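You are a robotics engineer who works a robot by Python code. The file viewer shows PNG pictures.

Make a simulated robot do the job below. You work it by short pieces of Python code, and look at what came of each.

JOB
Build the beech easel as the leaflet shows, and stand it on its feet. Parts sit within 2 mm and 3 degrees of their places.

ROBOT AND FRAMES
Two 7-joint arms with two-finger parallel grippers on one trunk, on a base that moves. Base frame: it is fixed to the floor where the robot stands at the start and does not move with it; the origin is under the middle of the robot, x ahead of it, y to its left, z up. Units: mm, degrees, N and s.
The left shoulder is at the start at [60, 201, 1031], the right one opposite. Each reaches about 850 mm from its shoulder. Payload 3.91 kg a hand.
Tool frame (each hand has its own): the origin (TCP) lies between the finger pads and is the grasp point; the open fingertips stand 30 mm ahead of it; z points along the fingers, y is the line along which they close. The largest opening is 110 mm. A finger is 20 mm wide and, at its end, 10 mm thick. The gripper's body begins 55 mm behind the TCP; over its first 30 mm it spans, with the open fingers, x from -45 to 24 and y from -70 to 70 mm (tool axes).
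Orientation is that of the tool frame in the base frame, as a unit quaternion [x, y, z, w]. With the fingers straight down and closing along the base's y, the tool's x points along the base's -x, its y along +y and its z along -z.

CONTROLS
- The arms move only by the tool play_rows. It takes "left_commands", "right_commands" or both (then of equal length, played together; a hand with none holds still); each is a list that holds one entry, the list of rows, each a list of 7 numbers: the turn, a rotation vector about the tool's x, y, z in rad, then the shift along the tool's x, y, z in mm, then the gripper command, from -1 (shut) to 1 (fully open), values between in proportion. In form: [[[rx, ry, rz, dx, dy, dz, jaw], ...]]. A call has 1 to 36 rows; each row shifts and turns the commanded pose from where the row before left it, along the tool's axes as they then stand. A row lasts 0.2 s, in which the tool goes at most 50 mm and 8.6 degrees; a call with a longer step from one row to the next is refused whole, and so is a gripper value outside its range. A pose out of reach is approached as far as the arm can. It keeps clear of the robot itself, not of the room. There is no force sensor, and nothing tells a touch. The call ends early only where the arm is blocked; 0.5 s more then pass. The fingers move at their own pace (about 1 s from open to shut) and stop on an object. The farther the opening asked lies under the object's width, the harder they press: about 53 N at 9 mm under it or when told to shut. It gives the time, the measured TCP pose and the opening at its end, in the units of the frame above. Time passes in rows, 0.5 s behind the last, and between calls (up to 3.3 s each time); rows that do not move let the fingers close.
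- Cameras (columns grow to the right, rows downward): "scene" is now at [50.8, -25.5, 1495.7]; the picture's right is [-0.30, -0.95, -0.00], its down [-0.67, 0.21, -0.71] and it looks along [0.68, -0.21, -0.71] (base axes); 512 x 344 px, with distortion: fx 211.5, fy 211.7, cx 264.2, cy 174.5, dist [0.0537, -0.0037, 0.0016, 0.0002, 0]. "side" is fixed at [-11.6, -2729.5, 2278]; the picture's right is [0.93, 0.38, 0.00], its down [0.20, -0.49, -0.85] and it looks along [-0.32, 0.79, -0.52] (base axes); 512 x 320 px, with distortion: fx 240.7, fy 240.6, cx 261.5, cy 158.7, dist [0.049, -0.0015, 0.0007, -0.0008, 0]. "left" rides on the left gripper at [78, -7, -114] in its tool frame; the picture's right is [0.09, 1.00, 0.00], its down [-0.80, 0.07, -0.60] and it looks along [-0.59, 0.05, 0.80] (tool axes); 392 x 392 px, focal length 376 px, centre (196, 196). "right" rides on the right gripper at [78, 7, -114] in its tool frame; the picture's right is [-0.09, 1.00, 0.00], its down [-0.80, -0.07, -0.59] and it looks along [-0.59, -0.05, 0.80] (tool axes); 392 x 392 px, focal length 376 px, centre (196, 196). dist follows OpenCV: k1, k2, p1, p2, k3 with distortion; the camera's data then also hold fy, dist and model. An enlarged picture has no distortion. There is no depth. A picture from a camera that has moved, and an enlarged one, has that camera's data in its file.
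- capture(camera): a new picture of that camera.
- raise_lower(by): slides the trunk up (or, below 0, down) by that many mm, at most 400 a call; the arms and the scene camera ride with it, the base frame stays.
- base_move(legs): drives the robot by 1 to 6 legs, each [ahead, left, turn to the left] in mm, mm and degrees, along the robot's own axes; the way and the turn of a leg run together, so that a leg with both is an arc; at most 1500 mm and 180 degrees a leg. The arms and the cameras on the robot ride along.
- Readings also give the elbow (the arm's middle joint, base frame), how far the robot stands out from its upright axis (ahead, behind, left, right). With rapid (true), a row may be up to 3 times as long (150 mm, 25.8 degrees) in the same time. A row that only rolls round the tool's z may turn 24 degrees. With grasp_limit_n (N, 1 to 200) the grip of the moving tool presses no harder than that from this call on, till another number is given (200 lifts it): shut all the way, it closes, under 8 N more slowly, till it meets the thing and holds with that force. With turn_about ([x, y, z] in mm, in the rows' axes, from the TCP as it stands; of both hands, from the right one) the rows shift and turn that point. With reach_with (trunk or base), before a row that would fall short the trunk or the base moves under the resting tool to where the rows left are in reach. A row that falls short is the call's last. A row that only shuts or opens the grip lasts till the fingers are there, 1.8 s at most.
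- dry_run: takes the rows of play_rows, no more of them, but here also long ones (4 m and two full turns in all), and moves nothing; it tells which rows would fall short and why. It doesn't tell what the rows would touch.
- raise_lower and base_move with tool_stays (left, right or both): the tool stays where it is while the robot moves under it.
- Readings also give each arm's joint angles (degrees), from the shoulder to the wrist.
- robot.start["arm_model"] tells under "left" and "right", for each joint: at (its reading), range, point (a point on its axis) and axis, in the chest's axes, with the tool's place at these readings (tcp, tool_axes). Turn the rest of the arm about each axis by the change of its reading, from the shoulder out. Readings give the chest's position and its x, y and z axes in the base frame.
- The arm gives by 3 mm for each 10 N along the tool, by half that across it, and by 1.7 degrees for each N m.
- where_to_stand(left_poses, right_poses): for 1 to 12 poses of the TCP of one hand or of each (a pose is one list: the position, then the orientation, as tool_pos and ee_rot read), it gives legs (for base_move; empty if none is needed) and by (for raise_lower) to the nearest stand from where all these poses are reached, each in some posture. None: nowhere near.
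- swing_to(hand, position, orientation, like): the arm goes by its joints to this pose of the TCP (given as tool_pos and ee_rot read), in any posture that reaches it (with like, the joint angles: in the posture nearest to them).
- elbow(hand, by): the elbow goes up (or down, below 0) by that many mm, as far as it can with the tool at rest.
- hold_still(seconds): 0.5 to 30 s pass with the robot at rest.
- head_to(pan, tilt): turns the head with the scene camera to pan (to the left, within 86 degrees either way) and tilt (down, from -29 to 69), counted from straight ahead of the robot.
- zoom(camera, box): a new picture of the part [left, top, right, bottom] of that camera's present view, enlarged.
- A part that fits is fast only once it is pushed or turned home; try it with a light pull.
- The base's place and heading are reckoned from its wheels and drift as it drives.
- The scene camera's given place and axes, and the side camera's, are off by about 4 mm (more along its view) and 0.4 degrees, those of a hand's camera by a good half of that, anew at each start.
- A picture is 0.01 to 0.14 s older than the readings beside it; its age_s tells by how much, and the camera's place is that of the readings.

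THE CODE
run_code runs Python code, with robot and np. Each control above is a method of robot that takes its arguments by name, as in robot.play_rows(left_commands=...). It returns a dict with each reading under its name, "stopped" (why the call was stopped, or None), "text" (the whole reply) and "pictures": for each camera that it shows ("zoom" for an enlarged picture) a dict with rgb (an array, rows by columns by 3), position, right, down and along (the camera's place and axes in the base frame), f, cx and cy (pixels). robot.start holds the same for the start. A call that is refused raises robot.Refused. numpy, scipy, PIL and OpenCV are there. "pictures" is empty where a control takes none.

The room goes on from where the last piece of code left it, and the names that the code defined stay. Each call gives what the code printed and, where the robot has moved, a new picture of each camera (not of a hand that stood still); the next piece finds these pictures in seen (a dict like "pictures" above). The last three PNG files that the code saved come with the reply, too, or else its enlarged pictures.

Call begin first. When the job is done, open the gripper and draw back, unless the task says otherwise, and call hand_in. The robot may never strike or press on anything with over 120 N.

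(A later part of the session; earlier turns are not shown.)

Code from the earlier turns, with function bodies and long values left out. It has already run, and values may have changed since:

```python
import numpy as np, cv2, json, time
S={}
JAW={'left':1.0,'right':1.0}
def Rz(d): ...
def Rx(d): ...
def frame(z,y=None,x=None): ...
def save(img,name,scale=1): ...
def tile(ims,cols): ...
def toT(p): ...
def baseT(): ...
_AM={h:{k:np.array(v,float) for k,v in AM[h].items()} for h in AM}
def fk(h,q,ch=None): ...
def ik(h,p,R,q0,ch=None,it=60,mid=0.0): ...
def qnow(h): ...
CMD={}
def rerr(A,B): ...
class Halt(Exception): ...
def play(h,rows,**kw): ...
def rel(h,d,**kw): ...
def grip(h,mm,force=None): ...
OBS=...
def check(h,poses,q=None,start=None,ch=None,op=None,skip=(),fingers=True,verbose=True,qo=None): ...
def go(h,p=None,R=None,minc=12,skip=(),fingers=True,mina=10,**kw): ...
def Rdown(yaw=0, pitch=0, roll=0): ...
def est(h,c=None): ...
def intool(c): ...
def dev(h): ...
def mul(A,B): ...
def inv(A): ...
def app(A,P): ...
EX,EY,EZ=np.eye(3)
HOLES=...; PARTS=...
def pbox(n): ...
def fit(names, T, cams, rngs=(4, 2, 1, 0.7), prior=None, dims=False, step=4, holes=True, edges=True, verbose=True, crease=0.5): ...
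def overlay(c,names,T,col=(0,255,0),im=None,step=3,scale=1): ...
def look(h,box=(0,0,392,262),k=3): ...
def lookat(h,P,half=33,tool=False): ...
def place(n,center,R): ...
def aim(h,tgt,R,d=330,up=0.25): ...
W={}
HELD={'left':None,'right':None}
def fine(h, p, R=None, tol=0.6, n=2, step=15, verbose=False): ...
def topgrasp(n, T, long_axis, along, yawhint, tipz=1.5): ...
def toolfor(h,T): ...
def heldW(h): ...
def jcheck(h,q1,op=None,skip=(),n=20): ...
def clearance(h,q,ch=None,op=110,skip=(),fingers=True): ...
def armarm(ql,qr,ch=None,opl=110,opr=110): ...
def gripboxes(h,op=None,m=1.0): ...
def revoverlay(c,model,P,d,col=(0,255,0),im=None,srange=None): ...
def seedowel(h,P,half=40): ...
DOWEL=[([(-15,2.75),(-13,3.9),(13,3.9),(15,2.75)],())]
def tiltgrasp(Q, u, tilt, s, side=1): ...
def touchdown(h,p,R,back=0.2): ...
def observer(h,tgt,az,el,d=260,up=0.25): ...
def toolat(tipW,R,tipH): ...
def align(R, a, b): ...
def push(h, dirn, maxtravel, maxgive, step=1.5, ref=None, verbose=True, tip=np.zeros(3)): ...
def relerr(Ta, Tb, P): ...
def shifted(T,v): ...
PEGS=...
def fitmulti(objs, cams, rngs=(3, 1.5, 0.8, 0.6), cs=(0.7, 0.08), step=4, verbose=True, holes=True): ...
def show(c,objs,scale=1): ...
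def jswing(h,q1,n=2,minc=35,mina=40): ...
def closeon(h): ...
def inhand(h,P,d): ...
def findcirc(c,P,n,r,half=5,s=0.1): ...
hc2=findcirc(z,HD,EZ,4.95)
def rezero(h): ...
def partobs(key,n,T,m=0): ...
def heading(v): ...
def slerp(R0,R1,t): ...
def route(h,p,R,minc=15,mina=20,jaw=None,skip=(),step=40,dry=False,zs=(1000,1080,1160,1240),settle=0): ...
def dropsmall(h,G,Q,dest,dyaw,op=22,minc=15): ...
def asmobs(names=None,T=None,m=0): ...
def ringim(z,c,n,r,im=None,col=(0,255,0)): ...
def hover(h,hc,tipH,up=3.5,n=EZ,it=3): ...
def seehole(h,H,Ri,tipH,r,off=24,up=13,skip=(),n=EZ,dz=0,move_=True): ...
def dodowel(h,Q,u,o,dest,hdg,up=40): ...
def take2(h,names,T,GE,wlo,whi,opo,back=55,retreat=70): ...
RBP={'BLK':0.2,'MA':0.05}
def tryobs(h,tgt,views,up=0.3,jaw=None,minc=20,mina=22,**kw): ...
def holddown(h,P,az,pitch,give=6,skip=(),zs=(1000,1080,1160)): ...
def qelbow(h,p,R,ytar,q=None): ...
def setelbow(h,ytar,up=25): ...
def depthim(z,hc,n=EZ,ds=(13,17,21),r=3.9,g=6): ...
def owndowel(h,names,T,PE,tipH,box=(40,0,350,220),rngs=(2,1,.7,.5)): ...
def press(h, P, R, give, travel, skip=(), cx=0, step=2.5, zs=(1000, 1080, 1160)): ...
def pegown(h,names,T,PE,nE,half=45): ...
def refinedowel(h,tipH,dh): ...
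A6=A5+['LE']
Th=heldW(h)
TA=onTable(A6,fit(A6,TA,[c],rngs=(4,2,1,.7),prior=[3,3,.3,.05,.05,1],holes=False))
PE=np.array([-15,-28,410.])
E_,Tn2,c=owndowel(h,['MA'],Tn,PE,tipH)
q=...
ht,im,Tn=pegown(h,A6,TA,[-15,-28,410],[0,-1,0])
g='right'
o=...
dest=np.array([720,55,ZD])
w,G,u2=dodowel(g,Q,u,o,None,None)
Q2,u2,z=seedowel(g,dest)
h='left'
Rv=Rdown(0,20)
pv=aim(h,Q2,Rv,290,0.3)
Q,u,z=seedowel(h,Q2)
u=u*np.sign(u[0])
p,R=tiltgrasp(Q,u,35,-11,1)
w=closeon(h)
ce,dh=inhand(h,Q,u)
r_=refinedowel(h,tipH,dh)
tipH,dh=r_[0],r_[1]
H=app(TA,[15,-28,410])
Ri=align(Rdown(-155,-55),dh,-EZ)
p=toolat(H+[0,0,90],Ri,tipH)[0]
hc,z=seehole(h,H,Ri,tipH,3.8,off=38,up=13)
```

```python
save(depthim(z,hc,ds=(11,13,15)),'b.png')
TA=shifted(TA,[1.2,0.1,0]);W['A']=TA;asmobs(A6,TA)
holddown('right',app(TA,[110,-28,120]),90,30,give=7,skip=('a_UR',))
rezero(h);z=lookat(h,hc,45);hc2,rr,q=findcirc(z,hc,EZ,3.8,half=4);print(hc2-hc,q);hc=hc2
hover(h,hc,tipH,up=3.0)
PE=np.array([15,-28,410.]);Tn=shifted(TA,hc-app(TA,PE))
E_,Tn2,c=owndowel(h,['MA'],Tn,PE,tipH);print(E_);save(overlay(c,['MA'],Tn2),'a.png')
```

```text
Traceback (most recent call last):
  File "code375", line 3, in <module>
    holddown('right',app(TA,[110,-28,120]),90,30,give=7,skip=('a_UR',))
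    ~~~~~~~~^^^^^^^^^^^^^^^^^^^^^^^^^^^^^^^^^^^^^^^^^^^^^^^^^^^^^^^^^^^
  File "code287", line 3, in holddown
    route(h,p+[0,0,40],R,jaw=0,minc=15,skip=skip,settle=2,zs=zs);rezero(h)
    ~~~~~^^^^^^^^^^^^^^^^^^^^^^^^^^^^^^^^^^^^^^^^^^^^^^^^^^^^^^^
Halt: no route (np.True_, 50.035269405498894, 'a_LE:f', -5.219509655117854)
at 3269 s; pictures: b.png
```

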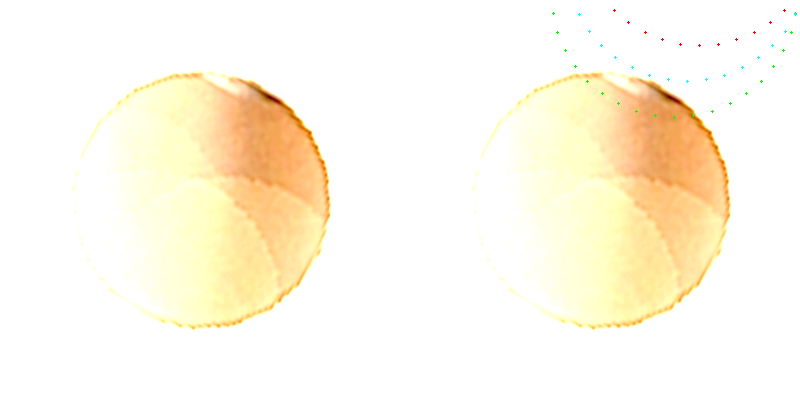

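```python
hover(h,hc,tipH,up=3.0)
ql=qnow('left')
for Z in (110,100):
  P=app(TA,[110,-28,Z])
  for az,pt in ((90,35),(75,35),(60,35),(90,42),(70,42)):
    R=Rdown(az,pt);p=P-R@np.array([10,0,30.])
    q,e=ik('right',p,R,[-8,80,47,95,-84,37,7]);q2,e2=ik('right',p+[0,0,40],R,q)
    print(Z,az,pt,q.round(),'e %.1f'%e,clearance('right',q,None,0,('a_UR',)),'arm %.0f %.0f'%(armarm(ql,q,None,7,0),armarm(ql,q2,None,7,0)))
```

```text
hover err [-0.23  0.31  3.31]
110 90 35 [ -6.  80.  46. 100. -89.  31.  12.] e 0.1 (20.22024900029013, 'a_LR:f') arm 64 46
110 75 35 [ -11.   77.   42.  104. -110.   32.   50.] e 0.0 (16.745591194102396, 'a_LE:42') arm 75 60
110 60 35 [ -14.   78.   43.  106. -120.   43.   74.] e 0.0 (16.595146343193285, 'a_LE:39') arm 81 69
110 90 42 [ -2.  80.  45. 103. -98.  23.  17.] e 0.0 (20.200936312292917, 'a_LR:f') arm 74 55
110 70 42 [  -4.   82.   46.  109. -131.   38.   66.] e 0.2 (12.032541561153346, 'a_LE:42') arm 86 74
100 90 35 [ -6.  79.  46. 101. -91.  30.  16.] e 0.1 (20.258346592166983, 'a_LR:f') arm 70 54
100 75 35 [ -11.   77.   42.  106. -112.   33.   53.] e 0.1 (15.89033569351701, 'a_LE:f') arm 83 68
100 60 35 [ -14.   79.   44.  108. -121.   45.   76.] e 0.0 (10.01328373149261, 'a_LE:f') arm 89 76
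100 90 42 [  -2.   80.   44.  104. -102.   22.   22.] e 0.0 (20.205827665255132, 'a_LR:f') arm 80 62
100 70 42 [  -5.   82.   47.  111. -133.   39.   68.] e 0.0 (11.532781160207108, 'a_LE:f') arm 94 83
at 3271 s; pictures: scene, left, side
```

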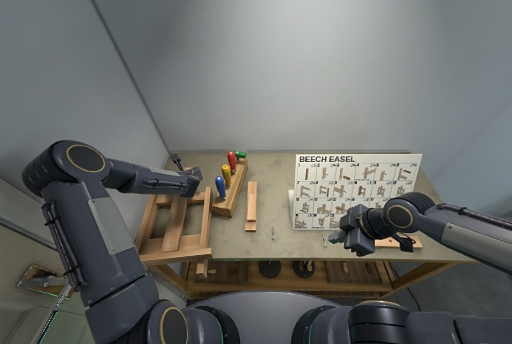

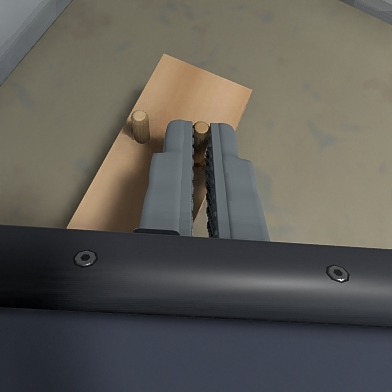

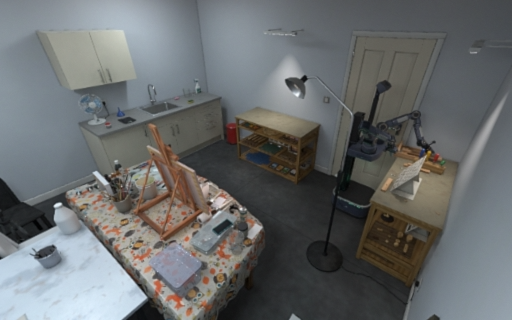

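```python
rel(h,[0,0,5],quiet=True)
holddown('right',app(TA,[110,-28,112]),90,33,give=7,skip=('a_UR',))
rezero(h);hover(h,hc,tipH,up=3.0)
PE=np.array([15,-28,410.]);Tn=shifted(TA,hc-app(TA,PE))
E_,Tn2,c=owndowel(h,['MA'],Tn,PE,tipH);print(E_);save(overlay(c,['MA'],Tn2),'a.png')
```

```text
touch at -1.6918375390373512
right cmd [539.03 278.27 879.34] err [ 0.48 -2.22  7.48] ang [0.2 0.1 0.4] open 0.0
(array([ 0.48, -2.22,  7.48]), array([0.2, 0.1, 0.4]))
hover err [ 0.36 -0.43  3.27]
[-0.3  -3.56  0.76]
at 3285 s; pictures: scene, right, side, a.png
```

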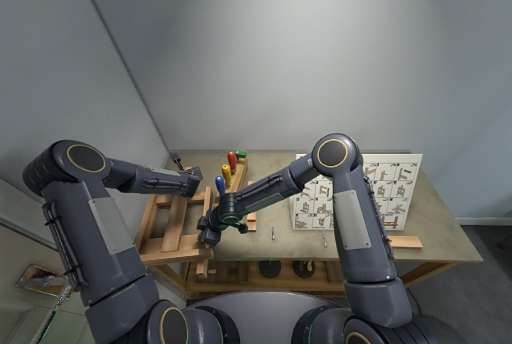

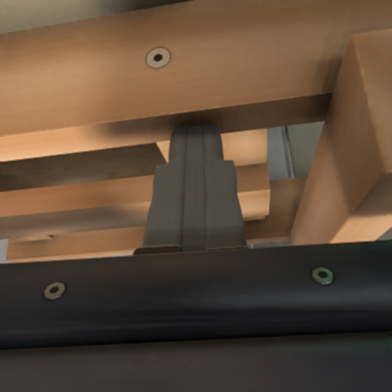

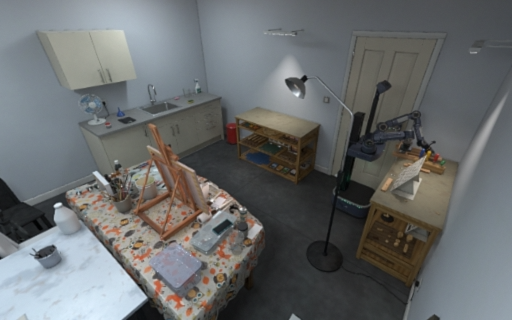

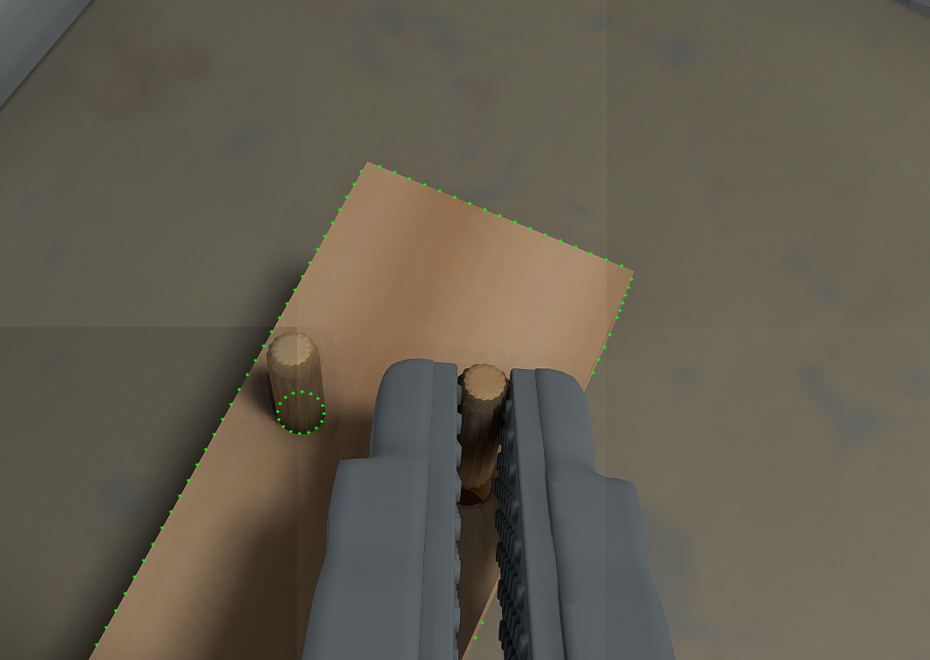

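```python
rel(h,-Tn[1][:,2]*0.6,quiet=True,settle=2);rezero(h)
a,g_=push(h,[0,0,-1],12.5,8.5,step=1.5,tip=tipH)
print(app(est(h),tipH)-hc,dev(h),S['left_opening'],dev('right'))
z=lookat(h,app(TA,[0,-28,410]),55);save(z['rgb'],'a.png')
```

```text
cmd/went/give/side/ang: 1.5 1.0 0.5 1.2 0.2 | 3.0 1.5 1.5 1.6 0.3 | 4.5 4.1 0.4 0.9 0.2 | 6.0 4.0 2.0 0.3 0.4 | 7.5 5.1 2.4 0.8 0.4 | 9.0 5.6 3.4 0.4 0.7 | 10.5 7.9 2.6 1.5 0.7 | 12.0 8.2 3.8 1.0 0.7 | 13.5 9.8 3.7 1.5 0.8 | 15.0 9.9 5.1 1.1 0.9 | 16.5 11.1 5.4 1.3 0.9 | 18.0 11.8 6.2 1.5 1.0 | 19.5 11.5 8.0 1.6 1.2 | 21.0 12.8 8.2 0.2 1.4
[ 0.55 -0.36 -9.58] (array([-0.3 , -0.65,  7.77]), array([ 0.57, -1.27,  0.41])) 6.3 (array([ 0.6 , -2.33,  5.59]), array([ 0.08, -0.1 ,  0.47]))
at 3294 s; pictures: scene, left, side, a.png
```

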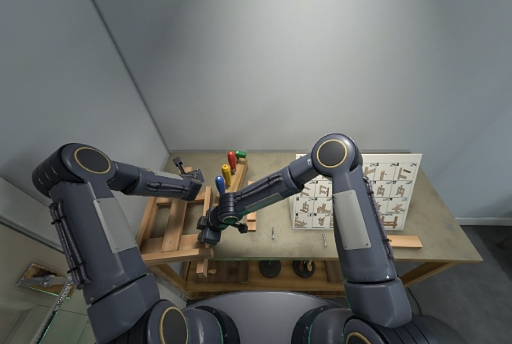

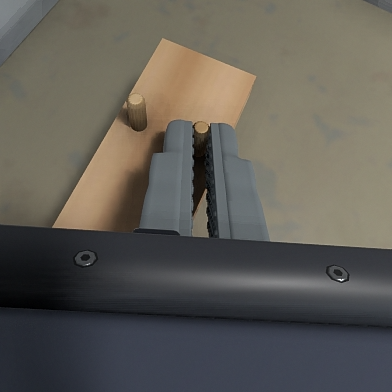

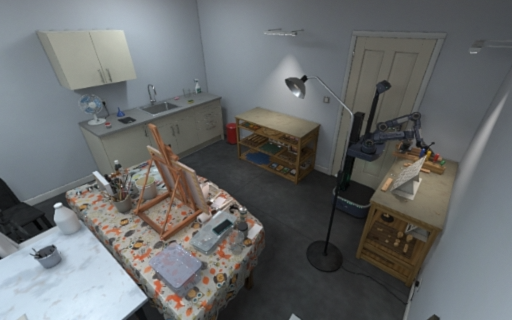

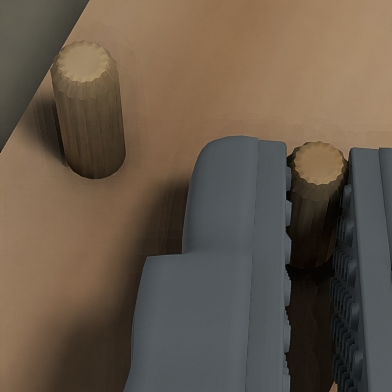

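```python
rel(h,[0,0,dev(h)[0][2]-0.8],step=4,quiet=True,settle=1)
grip(h,16);rel(h,[0,0,14],step=7,quiet=True);rel(h,[0,0,50],step=20,quiet=True,settle=1);rezero(h)
PEGS['MA']=[([-15,-28,410],[0,-1,0],21.2),([15,-28,410],[0,-1,0],21.2)];OBS.pop('peg1')
grip(h,0)
Pt=app(TA,[15,-49,410])
for yaw in (-150,-120,-85,-45,5):
    R=Rdown(yaw,0)
    try: o=route(h,Pt+[0,0,70],R,dry=True,minc=15);print(yaw,len(o[0]),o[1].round(),clearance(h,ik(h,Pt+[0,0,22],R,o[1])[0],None,0),fk(h,o[1])[2][3].round())
    except Halt as e: print(yaw,e)
```

```text
left opening 16.0
left opening 0.1
-150 1 [  20.   63.   26.   44.  -44.   77. -147.] (12.999540167369727, 'a_MA:f') [ 524.  420. 1224.]
-120 1 [  20.   63.   25.   44.  -44.   77. -117.] (12.999449605723779, 'a_MA:f') [ 525.  419. 1224.]
-85 1 [ 20.  63.  27.  44. -45.  77. -82.] (12.999653307237903, 'a_MA:f') [ 524.  421. 1222.]
-45 1 [ 21.  64.  29.  44. -47.  78. -41.] (12.999516300999456, 'a_MA:f') [ 524.  424. 1218.]
5 1 [ 23.  64.  34.  44. -52.  79.  10.] (12.999638595604718, 'a_MA:f') [ 523.  431. 1211.]
at 3298 s; pictures: scene, left, side
```

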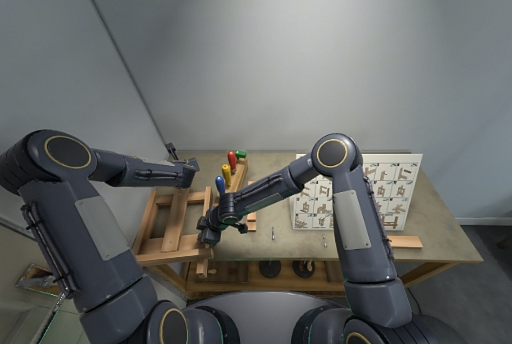

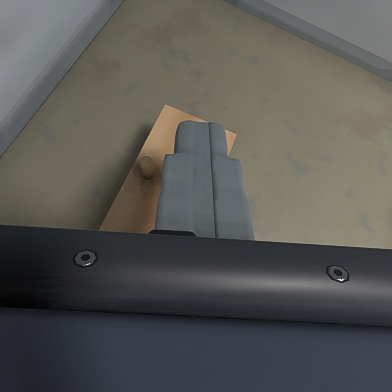

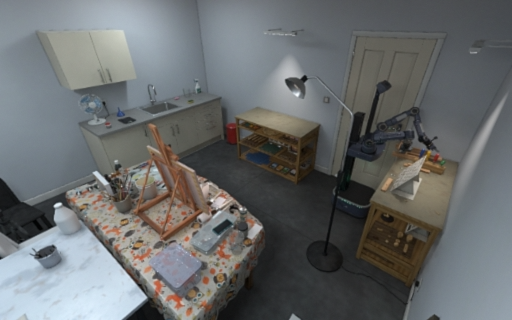

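```python
R=Rdown(5,0)
for X in (15,-15):
    press(h,app(TA,[X,-28-21.2,410]),R,16,5.5,skip=('a_MA',));print(dev('right'))
PEGS['MA']=[([-15,-28,410],[0,-1,0],17),([15,-28,410],[0,-1,0],17)]
R=Rdown(5,15);route(h,aim(h,app(TA,[0,-36,410]),R,250,0.3),R,jaw=70,settle=2);rezero(h)
ims=[]
for X in (-15,15):
    ht,im,Tn=pegown(h,A6,TA,[X,-28,410],[0,-1,0]);ims.append(im)
print(relerr(Tn,TA,[0,-28,410]));save(tile(ims,2),'a.png')
```

```text
cmd/went/give/side/ang: 2.5 3.4 -0.9 0.6 0.4 | 5.0 5.3 -0.3 0.8 0.5 | 7.5 8.1 -0.6 0.7 0.4 | 10.0 6.6 3.4 1.6 0.5 | 12.5 8.1 4.4 1.4 0.5 | 15.0 8.7 6.3 1.6 0.4 | 17.5 7.1 10.4 1.6 0.6 | 20.0 9.0 11.0 0.4 0.5 | 22.5 10.0 12.5 0.7 0.4 | 25.0 9.9 15.1 1.6 0.6 | 27.5 10.2 17.3 0.6 0.6
tip now [ 1.36 -0.22 -4.02]
(array([ 0.22, -0.86,  6.98]), array([0.04, 0.03, 0.4 ]))
cmd/went/give/side/ang: 2.5 1.6 0.9 1.0 0.3 | 5.0 3.9 1.1 0.5 0.4 | 7.5 4.8 2.7 0.4 0.4 | 10.0 5.0 5.0 0.4 0.2 | 12.5 4.9 7.6 0.3 0.4 | 15.0 4.8 10.2 0.5 0.5 | 17.5 6.6 10.9 0.4 0.4 | 20.0 7.0 13.0 0.9 0.4 | 22.5 7.4 15.1 0.4 0.5 | 25.0 8.0 17.0 0.8 0.5
tip now [-0.32 -0.94 -3.52]
(array([0.28, 0.14, 5.74]), array([0.07, 0.07, 0.49]))
peg stands 17.9 tilt 0.1
peg stands 18.0 tilt 0.1
(array([-0.89,  1.26, -0.98]), array([-0.  ,  0.08, -0.01]))
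at 3325 s; pictures: scene, left, side, a.png
```

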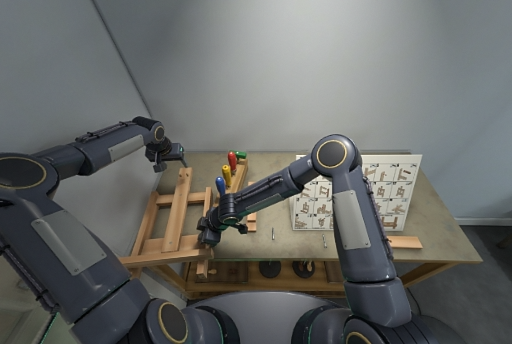

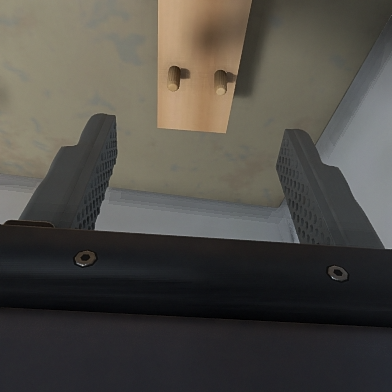

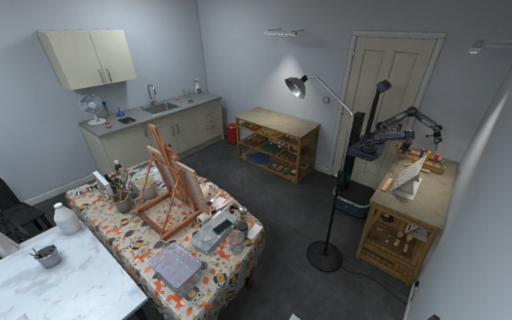

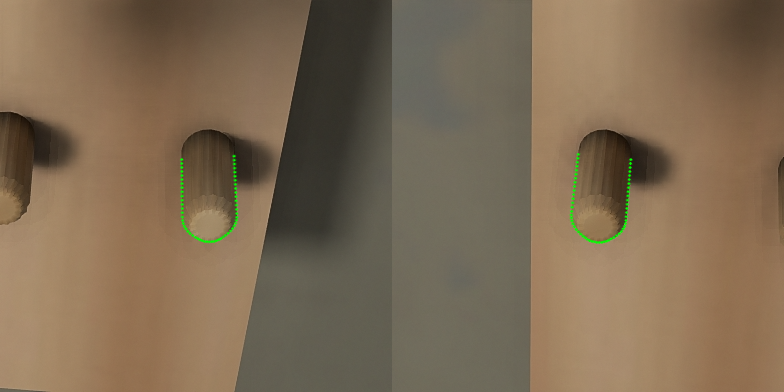

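```python
PEGS['MA']=[([-15,-28,410],[0,-1,0],18),([15,-28,410],[0,-1,0],18)]
OBS['pegs']=(app(TA,[0,-37,410]),TA[1],np.array([19,9,4.]))
go('left',CMD['left'][0]+[-30,0,90],quiet=True)
g='right';rel(g,[0,0,12],step=4,quiet=True);rel(g,[0,-40,60],step=20,quiet=True,settle=1);rezero(g)
print(W['CL'],PARTS['CL'],HOLES['CL'],PARTS['FL'],HOLES['FL'],W['FL'])
ce=app(W['CL'],pbox('CL').mean(0));print(ce)
c=tryobs(g,ce,[(50,55,300),(30,60,300),(70,55,300)],jaw=60)
c=look(g,k=3)
(Tc,Tf),cs=fitmulti([('CL',W['CL'],[4,4,.4,.1,.1,2]),('FL',W['FL'],[4,4,.3,.05,.05,2])],[c]);save(show(cs[0],[('CL',Tc),('FL',Tf)],0.7),'a.png')
```

```text
(array([680.35,  76.08, 420.4 ]), array([[-1.,  0.,  0.],
       [-0., -1., -0.],
       [ 0., -0.,  1.]])) [[-60, -60, 400], [60, -28, 420]] [((-15, -28, 410), (0, 1, 0), 3.9), ((15, -28, 410), (0, 1, 0), 3.9)] [[-130, -118, -20], [-90, 118, 0]] [((-110, 15, -20), (0, 0, -1), 5.2), ((-110, -15, 0), (0, 0, 1), 3.9), ((-110, 15, 0), (0, 0, 1), 3.5)] (array([704.65,   9.73, 800.4 ]), array([[-0., -1., -0.],
       [-1.,  0.,  0.],
       [ 0.,  0., -1.]]))
[680.21 120.08 830.4 ]
view 50 55 300 [  0.   45.1  36.3 104.6 -55.9  46.1  17.8]
  obj ['CL'] d [-0.86 -2.79 -0.11 -0.01  0.01 -0.88] n 158 med 0.11 inl 0.78
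  obj ['FL'] d [-1.8   0.37  0.09  0.01  0.   -0.17] n 119 med 0.06 inl 0.92
  cams [[0.08, 0.07, -0.14, -0.01, -0.01, 0.0]]
at 3330 s; pictures: scene, right, left, side, a.png
```

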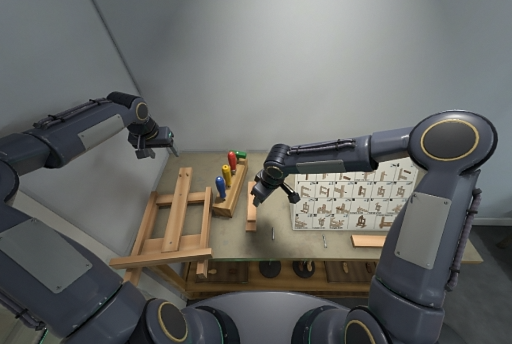

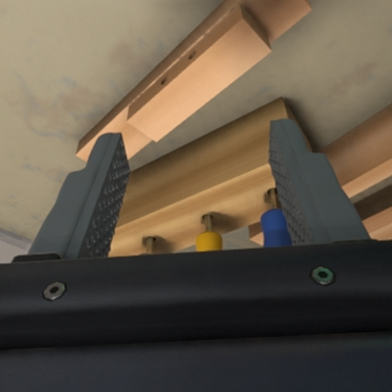

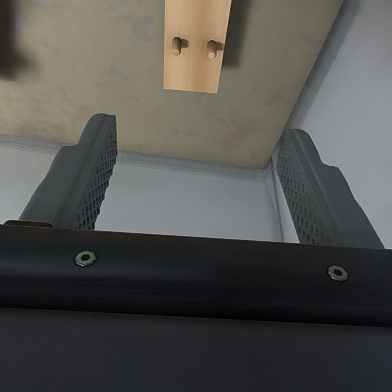

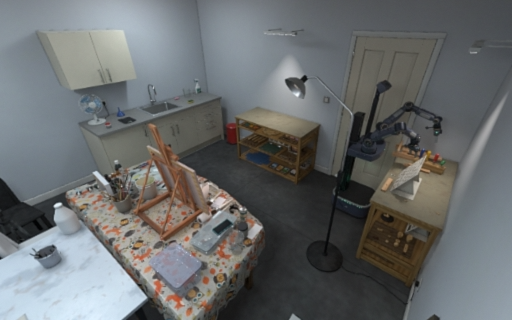

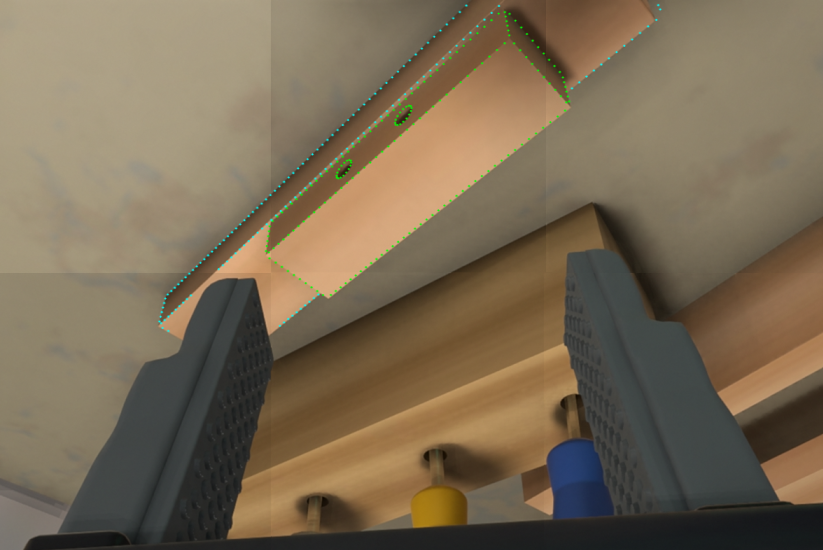

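```python
W['CL']=Tc;W['FL']=Tf;partobs('FL','FL',Tf);OBS.pop('CL',None)
pG,RG=topgrasp('CL',Tc,0,42,0,tipz=21.5);print(pG);print(check(g,[(pG+[0,0,90],RG),(pG,RG)],op=54,skip=('FL',)))
HR=('CL',mul(inv((pG,RG)),Tc))
GE=(np.array([-8,-60+20-30.,410]),frame([0,1,0],x=[-1,0,0]))
HL=('CL',inv(GE));res=[]
HELD['right']=HR
qr0=ik(g,pG+[0,0,90],RG,qnow(g))[0];ql0=qnow('left');rg=_AM['left']['range']
for yaw in (0,20,40):
  for roll in (0,-25,-45):
    for cen in ([500,20,1040],[540,40,1080],[470,0,1000],[520,80,1100]):
        Rr=Rz(yaw)@Rx(roll)@Tc[1];T=place('CL',cen,Rr)
        pr=mul(T,inv(HR[1]));pl=mul(T,GE)
        qr,e1=ik(g,*pr,qr0);ql,e2=ik('left',*pl,ql0)
        if max(e1,e2)>1: continue
        m=min(np.minimum(q-rg[:,0],rg[:,1]-q).min() for q in (qr,ql))
        cl=min(clearance(g,qr,None,32),clearance('left',ql,None,45))
        res.append((min(m,30)+min(cl[0],50)/2,yaw,roll,cen,qr.round(),ql.round(),cl))
HELD['right']=None
res.sort(key=lambda t:-t[0])
for r in res[:10]: print(r)
```

```text
[637.35 117.8  851.5 ]
chk [637. 118. 942.] ikerr 0.0 clear 36 tools:12 arm 207 [-16.  58.  24.  88. -45.  58.  63.]
chk [637. 118. 852.] ikerr 0.0 clear 21 table:f arm 210 [-16.  68.  18.  87. -51.  48.  67.]
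[(np.float64(0.007216954174380311), (36.06843293033174, 'tools:12'), 206.61602688027827, array([-16.44,  58.12,  23.51,  87.62, -44.92,  57.99,  63.49])), (np.float64(0.0051940194122739505), (21.4994582194239, 'table:f'), 209.63851546379877, array([-15.97,  68.12,  18.41,  86.88, -50.57,  48.25,  66.71]))]
(np.float64(53.4769964257071), 0, 0, [540, 40, 1080], array([-12.,  22.,  36., 112., -28.,  69.,  63.]), array([  27.,   43.,   29.,  123., -110.,  -55.,  -66.]), (49.2571930051605, 'leftwall:85'))
(np.float64(47.688626336803395), 0, 0, [500, 20, 1040], array([-10.,  18.,  37., 124., -29.,  60.,  66.]), array([  21.,   49.,   21.,  129., -101.,  -55.,  -83.]), (63.712935725286094, 'tools:68'))
(np.float64(41.050858080695036), 0, -25, [520, 80, 1100], array([-37.,  37.,  28.,  97., -33.,  94.,  77.]), array([  23.,   53.,   14.,  123., -106.,  -86.,  -82.]), (41.09206217262388, 'tools:68'))
(np.float64(38.636185625533244), 0, -25, [540, 40, 1080], array([-31.,  35.,  26., 102., -36.,  90.,  74.]), array([ 13.,  59.,   9., 118., -99., -88., -85.]), (27.013790176222052, 'tools:71'))
(np.float64(37.078819901331926), 0, 0, [470, 0, 1000], array([-10.,  18.,  35., 134., -32.,  50.,  70.]), array([ 14.,  58.,  13., 132., -93., -58., -98.]), (38.594114646341524, 'platform'))
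(np.float64(29.960275080783347), 0, 0, [520, 80, 1100], array([-19.,  24.,  38., 108., -27.,  72.,  69.]), array([  42.,   38.,   39.,  127., -119.,  -55.,  -59.]), (9.783282594814182, 'leftwall:85'))
(np.float64(26.543221887760662), 0, -25, [500, 20, 1040], array([-31.,  33.,  26., 114., -36.,  81.,  80.]), array([  9.,  67.,   5., 121., -98., -89., -97.]), (1.920384018557165, 'a_LE:75'))
(np.float64(23.234401021736375), 20, 0, [520, 80, 1100], array([-13.,  23.,  43., 110., -28.,  73.,  49.]), array([ 40.,  31.,  34., 142., -85., -53., -88.]), (27.144947452927795, 'leftwall:85'))
(np.float64(19.894751982648003), 0, -25, [470, 0, 1000], array([-32.,  34.,  25., 124., -38.,  73.,  86.]), array([   9.,   77.,    5.,  120.,  -98.,  -88., -106.]), (-14.797765055464996, 'a_LE:75'))
(np.float64(9.337535480224602), 0, -45, [520, 80, 1100], array([-46.,  49.,  21.,  89., -36., 110.,  79.]), array([  12.,   67.,    5.,  117., -102., -109.,  -93.]), (8.432927129966913, 'a_LE:75'))
at 3330 s; pictures: none, as the robot has not moved
```

```python
route(g,pG+[0,0,90],RG,jaw=54,minc=15,settle=1);rezero(g)
go(g,pG+[0,0,45],RG,quiet=True,minc=6);fine(g,pG+[0,0,28],RG);rel(g,[0,0,-28],step=12,settle=1,quiet=True)
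w=grip(g,0);play(g,[[0,0,0,0,0,0,-1]]);HELD[g]=('CL',mul(inv(est(g)),W['CL']));print(dev(g))
rel(g,[0,0,15],step=6,quiet=True);rel(g,[0,0,45],step=20,quiet=True)
Tho=place('CL',[535,30,1075],Tc[1]);route(g,*toolfor(g,Tho),minc=15,settle=1);rezero(g)
pl=mul(Tho,GE);pb=pl[0]-pl[1][:,2]*70
for seed in ([27,43,29,123,70,55,114],[10,43,10,123,70,55,114]):
    q,e=ik('left',pb,pl[1],seed);print(q.round(),e,clearance('left',q,None,45),jcheck('left',q,op=45),fk('left',q)[2][3])
```

```text
right opening 31.0
(array([ 0.46, -0.47,  2.19]), array([-0.4 ,  0.12,  0.17]))
right cmd [ 492.78   29.23 1097.17] err [-0.51  1.44  4.7 ] ang [-0.48  0.03  0.52] open 31.0
[ 34.  39.  25. 123.  62.  63. 117.] 0.031327463859961296 (28.241484661263485, 'leftwall:85') ((2.033769157187475, 'tools:f'), 9.180172991857196, np.float64(1013.0626243462876)) [ 420.55  473.76 1322.12]
[ 21.  37.  10. 123.  67.  71. 113.] 0.12847574373787254 (61.12231628780968, 'tools:66') ((5.599811128615698, 'tools:f'), 5.25934339704306, np.float64(1011.0859737964614)) [ 431.55  433.71 1346.24]
at 3342 s; pictures: scene, right, side
```

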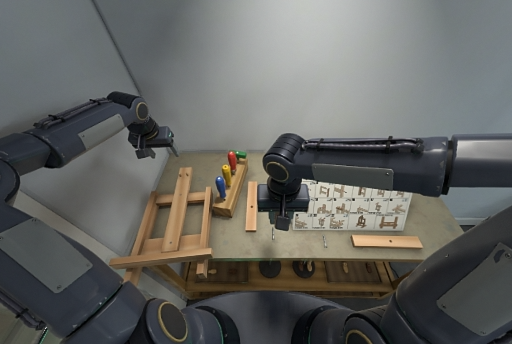

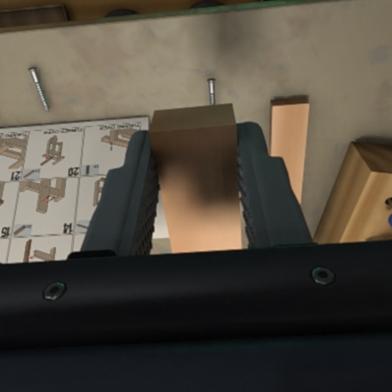

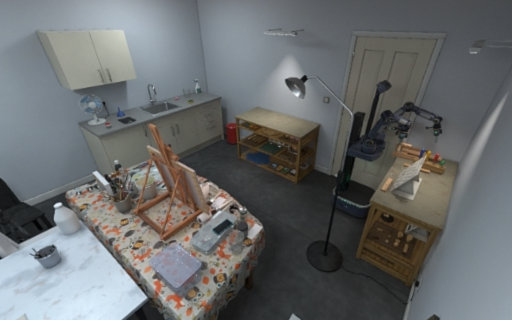

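```python
h='left';grip(h,45);print(qnow(h))
pv=np.array([600,350,1130.]);Rv=Rdown(110,0)
pb2=pl[0]-pl[1][:,2]*110
check(h,[(pv,Rv),(pb2+[0,60,10],slerp(Rv,pl[1],0.6)),(pb2,pl[1]),(pb,pl[1]),pl],op=45)
```

```text
left opening 45.2
[ 36.4  37.   43.3  77.5 -50.4  64.2  18.8]
chk [ 600.  350. 1130.] ikerr 0.3 clear 29 leftwall:85 arm 199 [ 27.  12.  31.  98. -27.  75. 123.]
chk [ 545.  226. 1085.] ikerr 0.0 clear 44 leftwall:85 arm 115 [ 38.  24.  31. 108.  20.  73. 132.]
chk [ 545.  166. 1075.] ikerr 0.0 clear -10 leftwall:85 arm 72 [ 47.  40.  34. 120.  51.  64. 125.]
chk [ 544.  126. 1075.] ikerr 0.0 clear -7 leftwall:85 arm 47 [ 43.  43.  37. 122.  56.  56. 122.]
chk [ 543.   56. 1075.] ikerr 0.0 clear 2 leftwall:85 arm 7 [ 35.  50.  41. 124.  65.  44. 116.]
at 3343 s; pictures: scene, left, side
```

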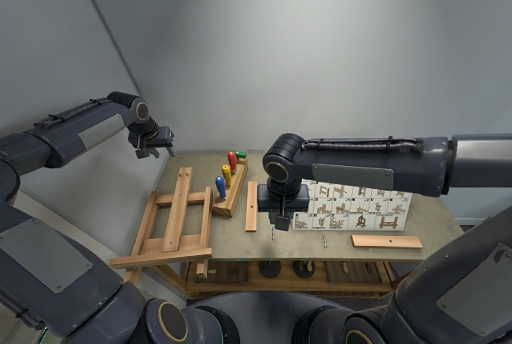

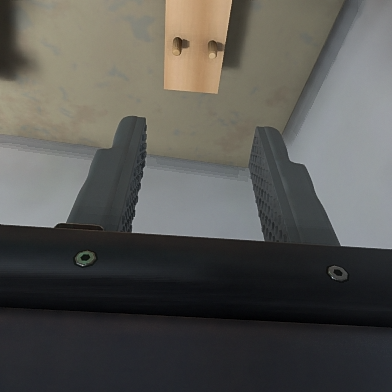

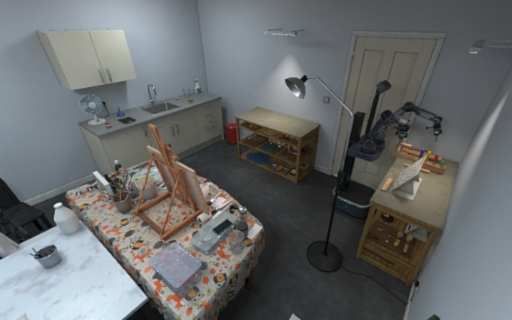

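```python
def jpath(h,qs,op=None,skip=(),n=20):
    q0=qnow(h);op=S[h+'_opening'] if op is None else op;ok=True
    for q1 in qs:
        w=(1e9,'');aa=1e9;ey=-1e9
        for t in np.linspace(0,1,n):
            q=q0+(q1-q0)*t;w=min(w,clearance(h,q,None,op,skip));aa=min(aa,armarm(q,qnow('right'),None,op,S['right_opening']) if h=='left' else armarm(qnow('left'),q,None,S['left_opening'],op))
        print('  leg to',q1.round(),'clear %.0f %s'%w,'arm %.0f'%aa,'elbow',fk(h,q1)[2][3].round());q0=q1
q_a=qelbow(h,*CMD[h],400)
q_v=qelbow(h,pv,Rv,380,ik(h,pv,Rv,[10,12,15,98,-27,75,123])[0])
q_p=qelbow(h,pb2,pl[1],410,ik(h,pb2,pl[1],[21,37,10,123,67,71,113])[0])
jpath(h,[q_a,q_v,q_p])
check(h,[(pb,pl[1]),pl],q=q_p,start=(pb2,pl[1]),op=45);
```

```text
leg to [ 11.  31.   1.  77. -23.  54.   3.] clear 24 leftwall:85 arm 211 elbow [ 415.  402. 1377.]
  leg to [ -5.  11.  -6.  98. -20.  72. 116.] clear 87 leftwall:12 arm 201 elbow [ 305.  382. 1431.]
  leg to [ 14.  35.  -7. 120.  66.  83. 112.] clear 67 tools:66 arm 72 elbow [ 431.  410. 1362.]
chk [ 544.  126. 1075.] ikerr 0.0 clear 61 tools:66 arm 47 [ 10.  37.  -4. 122.  71.  78. 110.]
chk [ 543.   56. 1075.] ikerr 0.0 clear 59 tools:66 arm 7 [  2.  41.   2. 124.  83.  70. 107.]
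at 3343 s; pictures: none, as the robot has not moved
```

```python
go(h,CMD[h][0]+[0,0,30],quiet=True);setelbow(h,400)
jswing(h,q_v,n=2,minc=25);jswing(h,q_p,n=2,minc=25)
play(h,[[0,0,0,0,0,0,JAW[h]]]*2);rezero(h);rezero(g)
c=look(h,k=2);Th=heldW(g);Th2=fit('CL',Th,[c],rngs=(4,2,1,.7),prior=[2,1,2,.6,.6,.6],holes=False);save(overlay(c,'CL',Th2),'a.png')
```

```text
elbow set [ 408.  400. 1383.]
jswing (86.23818770575735, 'leftwall:12') arm 201 zmin 1100
swing left err [ 0.5   0.15 -0.37] [-0.14  0.01  0.02] J [  1.8  20.   -3.   86.2 -20.9  65.6  58.8] elbow [ 358.19  381.83 1413.5 ]
swing left err [ 0.68  0.51 -0.44] [ 0.12  0.   -0.31] J [ -5.9  10.5  -6.8  98.3 -20.   71.9 115.5] elbow [ 302.28  379.72 1435.  ]
jswing (66.03716009266293, 'tools:66') arm 33 zmin 1062
Traceback (most recent call last):
  File "code386", line 2, in <module>
    jswing(h,q_v,n=2,minc=25);jswing(h,q_p,n=2,minc=25)
                              ~~~~~~^^^^^^^^^^^^^^^^^^^
Halt: jswing refused
at 3352 s; pictures: scene, left, side
```

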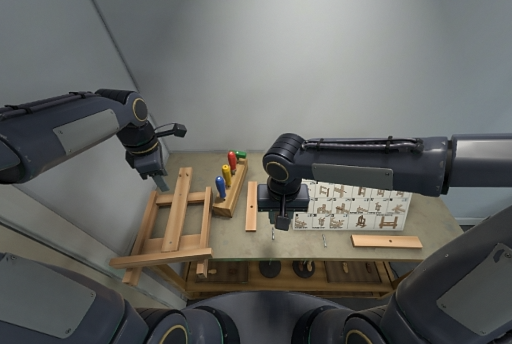

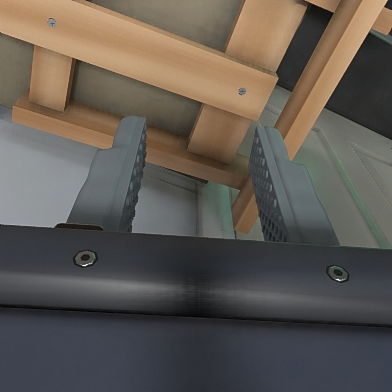

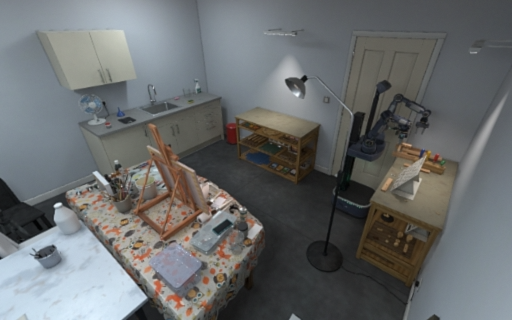

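```python
jswing(h,q_p,n=3,minc=25,mina=25)
play(h,[[0,0,0,0,0,0,JAW[h]]]*2);rezero(h);rezero(g)
c=look(h,k=2);Th=heldW(g);Th2=fit('CL',Th,[c],rngs=(4,2,1,.7),prior=[2,1,2,.6,.6,.6],holes=False);save(overlay(c,'CL',Th2),'a.png')
```

```text
jswing (66.03716009266293, 'tools:66') arm 33 zmin 1062
swing left err [-0.17 -0.1   0.03] [-0.18  0.2  -0.21] J [  1.1  18.5  -6.5 105.8   8.5  75.9 114.2] elbow [ 349.64  383.06 1417.9 ]
swing left err [ 0.75 -0.18  0.88] [ 0.07  0.13 -0.09] J [  7.   26.6  -7.2 113.2  37.   79.5 113.3] elbow [ 393.27  390.45 1394.4 ]
swing left err [ 1.23 -0.33  1.02] [-0.06 -0.14  0.02] J [ 14.   34.7  -6.6 120.5  65.6  83.  112.3] elbow [ 427.68  406.98 1363.4 ]
fit ['CL'] d [-0.02 -0.89 -1.15  0.01  0.21 -0.01] sd [2.   0.83 0.16 0.6  0.11 0.59] n 49 med 0.10 inl 0.92
at 3356 s; pictures: scene, left, side, a.png
```

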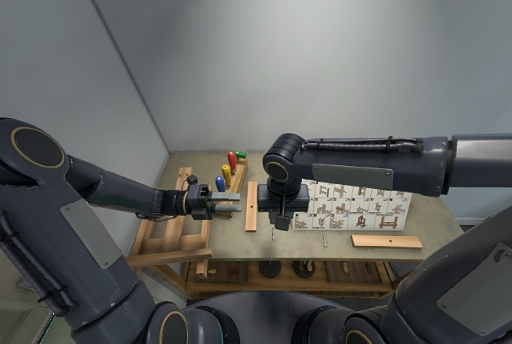

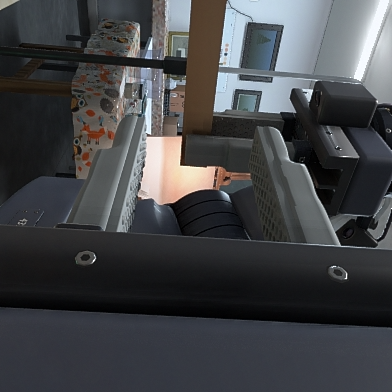

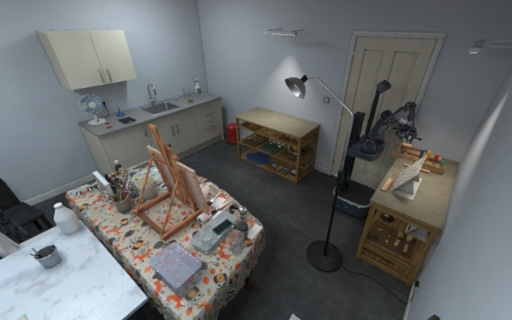

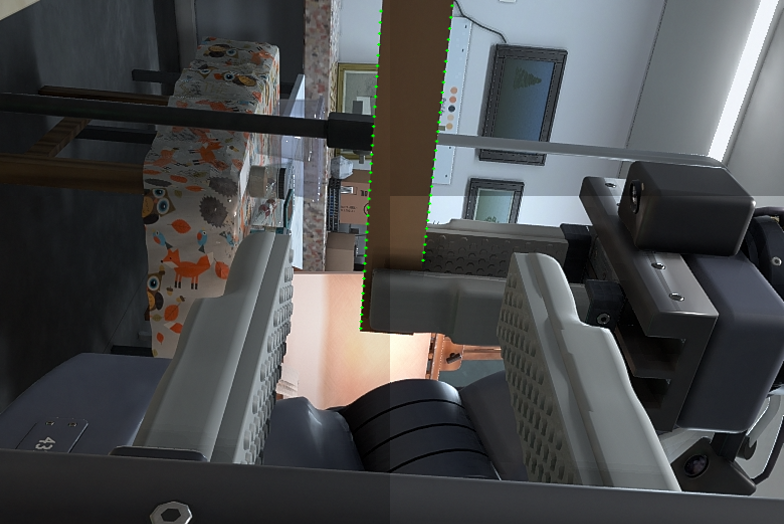

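```python
GE=(np.array([-10,-60+20-30.,410]),frame([0,1,0],x=[-1,0,0]))
take2(h,'CL',Th2,GE,17.5,21.5,54)
print(baseT()[1]+S['stands out'][2])
c=look(h,k=3);ci=intool(c);ci['occ']=[((np.zeros(3),np.eye(3)),a,b) for a,b in gripboxes(h)]
Tf_=fit('CL',HELD[h][1],[ci],rngs=(3,1.5,.7,.5),prior=[2,.4,.6,.3,.4,.3],holes=False,step=2);save(overlay(ci,'CL',Tf_),'a.png');print(Tf_)
```

```text
left opening 18.8
dev (array([ 1.35, -0.28,  0.17]), array([-0.11,  0.39, -0.09])) (array([-0.16, -0.56,  0.02]), array([-0.49,  0.1 ,  0.37]))
right opening 54.0
(array([ -10.15, -410.23,   70.43]), array([[-1.,  0., -0.],
       [-0.,  0.,  1.],
       [ 0.,  1., -0.]])) (array([ 1.84, -0.72, -0.67]), array([0.05, 0.42, 0.04]))
433.7287170335044
fit ['CL'] d [ 1.99  0.33 -0.13 -0.14  0.18  0.33] sd [0.09 0.1  0.39 0.2  0.24 0.1 ] n 101 med 0.04 inl 0.95 
(array([  -5.65, -409.78,   71.27]), array([[-1.  ,  0.  , -0.01],
       [-0.01,  0.  ,  1.  ],
       [ 0.  ,  1.  , -0.  ]]))
at 3365 s; pictures: scene, right, left, side, a.png
```

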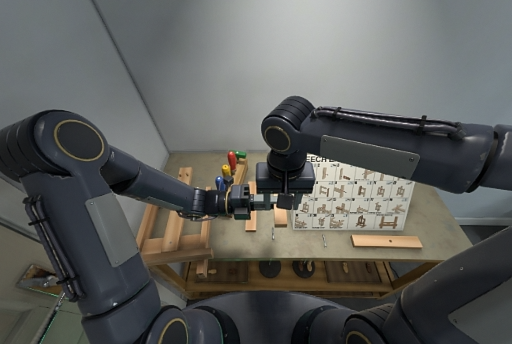

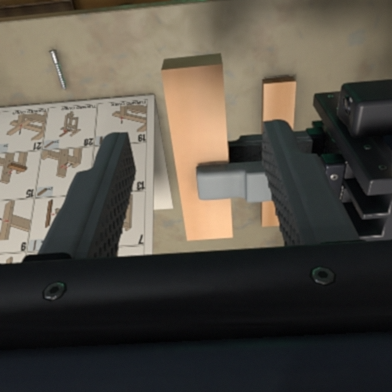

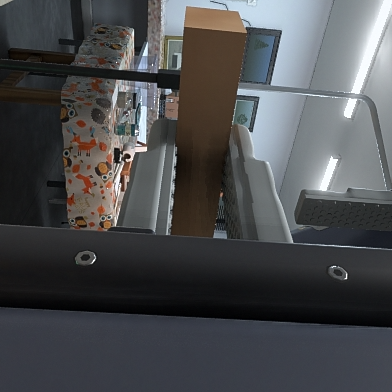

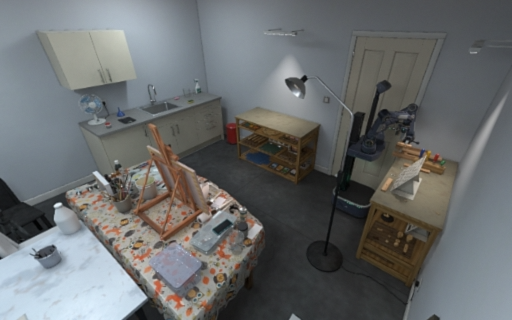

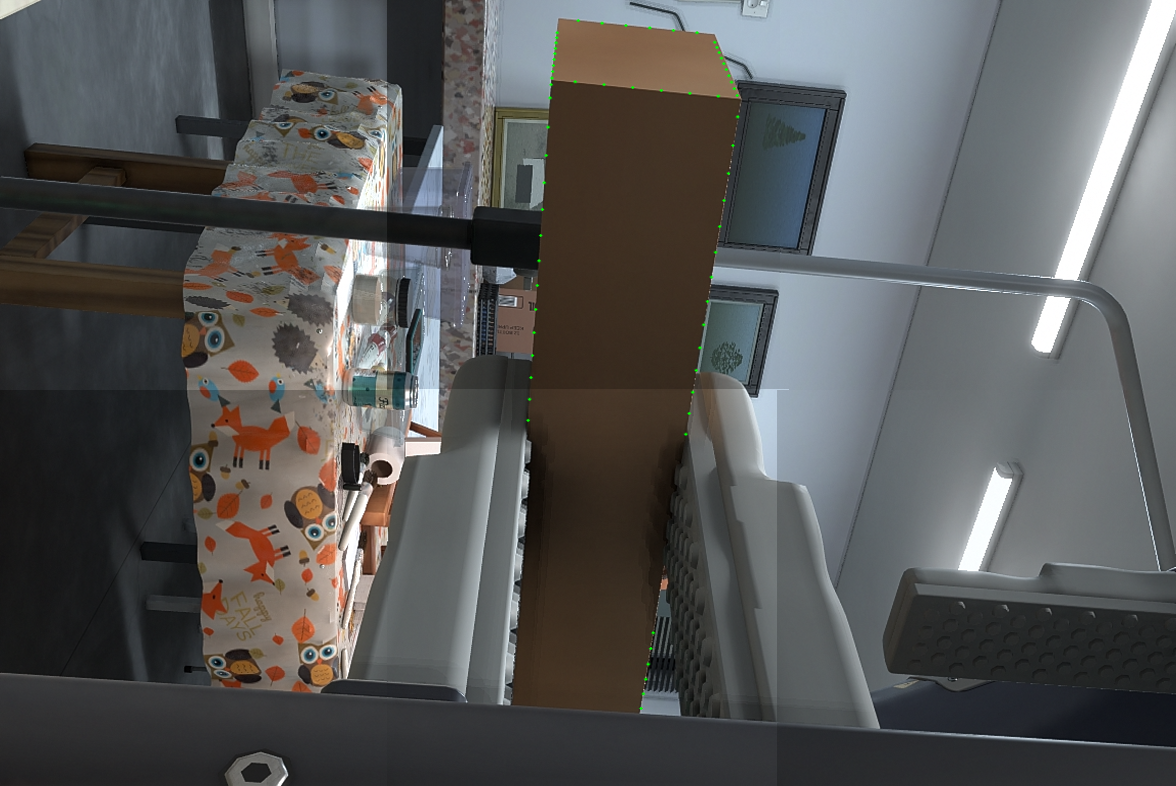

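```python
cr=look(g,k=3)
for rb in (1.5,0.05):
    RBP['CL']=rb
    T1=fit('CL',Tf_,[ci],rngs=(1.5,.7,.5),prior=[2,.4,.6,.3,.4,.3],holes=False,step=2,crease=1)
    T2=fit('CL',mul(est(h),T1),[cr],rngs=(3,1.5,.7,.5),prior=[2,2,2,.5,.5,.5],holes=False,step=2,crease=1)
    print(rb,app(T1,[0,-28,410]),app(mul(inv(est(h)),T2),[0,-28,410]),rerr(T1[1],frame([0,1,0],x=[-1,0,0]).T),rerr(est(h)[1].T@T2[1],frame([0,1,0],x=[-1,0,0]).T))
save(overlay(cr,'CL',T2),'a.png')
```

```text
fit ['CL'] d [ 0.02 -0.02 -0.09 -0.08  0.14  0.04] sd [0.09 0.1  0.39 0.2  0.17 0.1 ] n 101 med 0.04 inl 0.95 
fit ['CL'] d [-1.65 -0.07  0.82  0.03 -0.09  0.15] sd [0.11 0.04 0.22 0.29 0.13 0.04] n 170 med 0.03 inl 1.00 
1.5 [-8.32  0.11 41.71] [-9.93  0.92 41.79] [-0.28  0.35  0.41] [-0.25  0.5   0.49]
fit ['CL'] d [-0.45 -0.09  0.8  -0.06  0.22  0.09] sd [0.08 0.1  0.39 0.18 0.17 0.1 ] n 101 med 0.06 inl 1.00 
fit ['CL'] d [-0.34  0.77 -0.87  0.   -0.01  0.05] sd [0.12 0.05 0.24 0.3  0.14 0.04] n 171 med 0.06 inl 0.99 
0.05 [-8.76  0.04 42.6 ] [-9.08 -0.83 41.83] [-0.26  0.44  0.45] [-0.26  0.48  0.47]
at 3365 s; pictures: a.png
```

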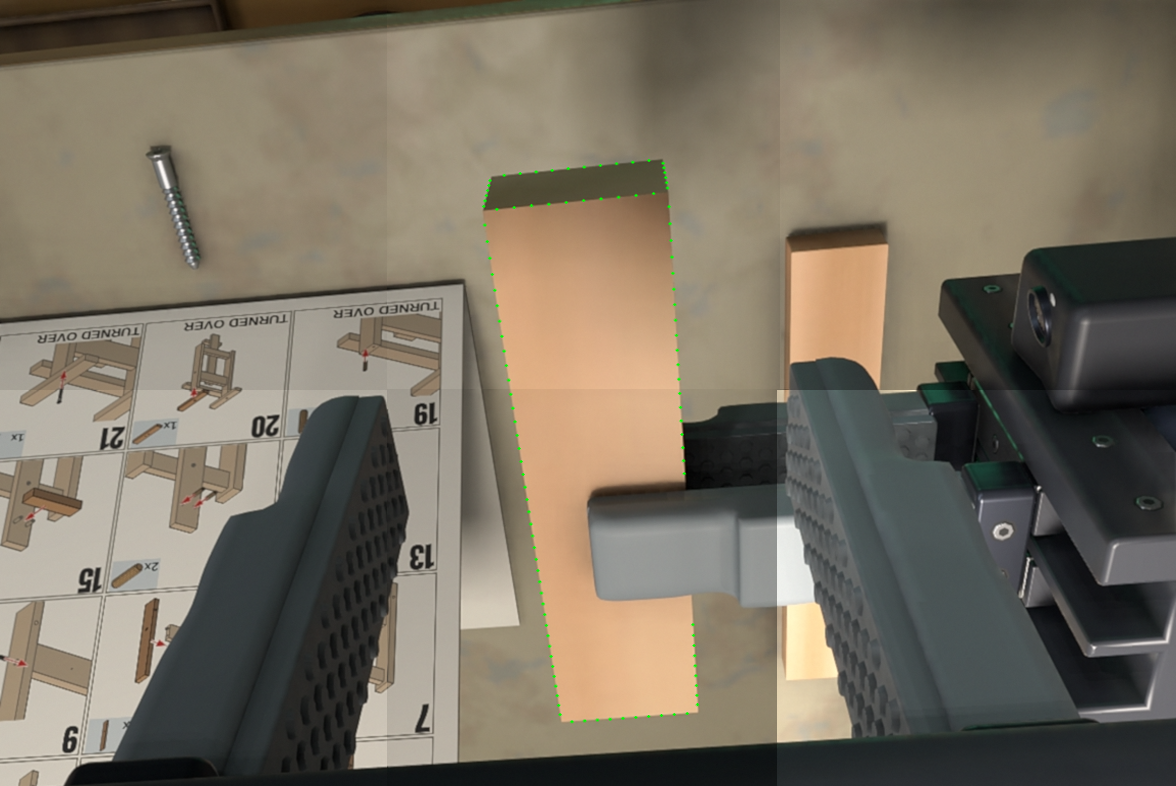

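```python
HELD[h]=('CL',shifted(T1,[0,0,-0.3]))
Th=heldW(h);Hc=app(Th,[15,-28,410]);n=Th[1][:,1]
go(g,CMD[g][0]+[0,-120,0],quiet=True,jaw=80)
p,R=observer(g,Hc,90,12,230,0.38);route(g,p,R,minc=15,mina=25,settle=2);rezero(g)
ims=[]
for X in (15,-15):
    Hc=app(heldW(h),[X,-28,410]);z=lookat(g,Hc,33);hc_,rr,q=findcirc(z,Hc,n,3.9,half=4);print(app(inv(heldW(h)),hc_),rr,q)
    ims.append(depthim(z,hc_,n=n,ds=(16,19,22)))
save(tile(ims,1),'a.png')
```

```text
[ 15.61 -28.   410.27] 3.839667923911559 0.9583333333333334
[-14.19 -28.   410.12] 3.841428579379556 0.9583333333333334
at 3370 s; pictures: scene, right, side, a.png
```

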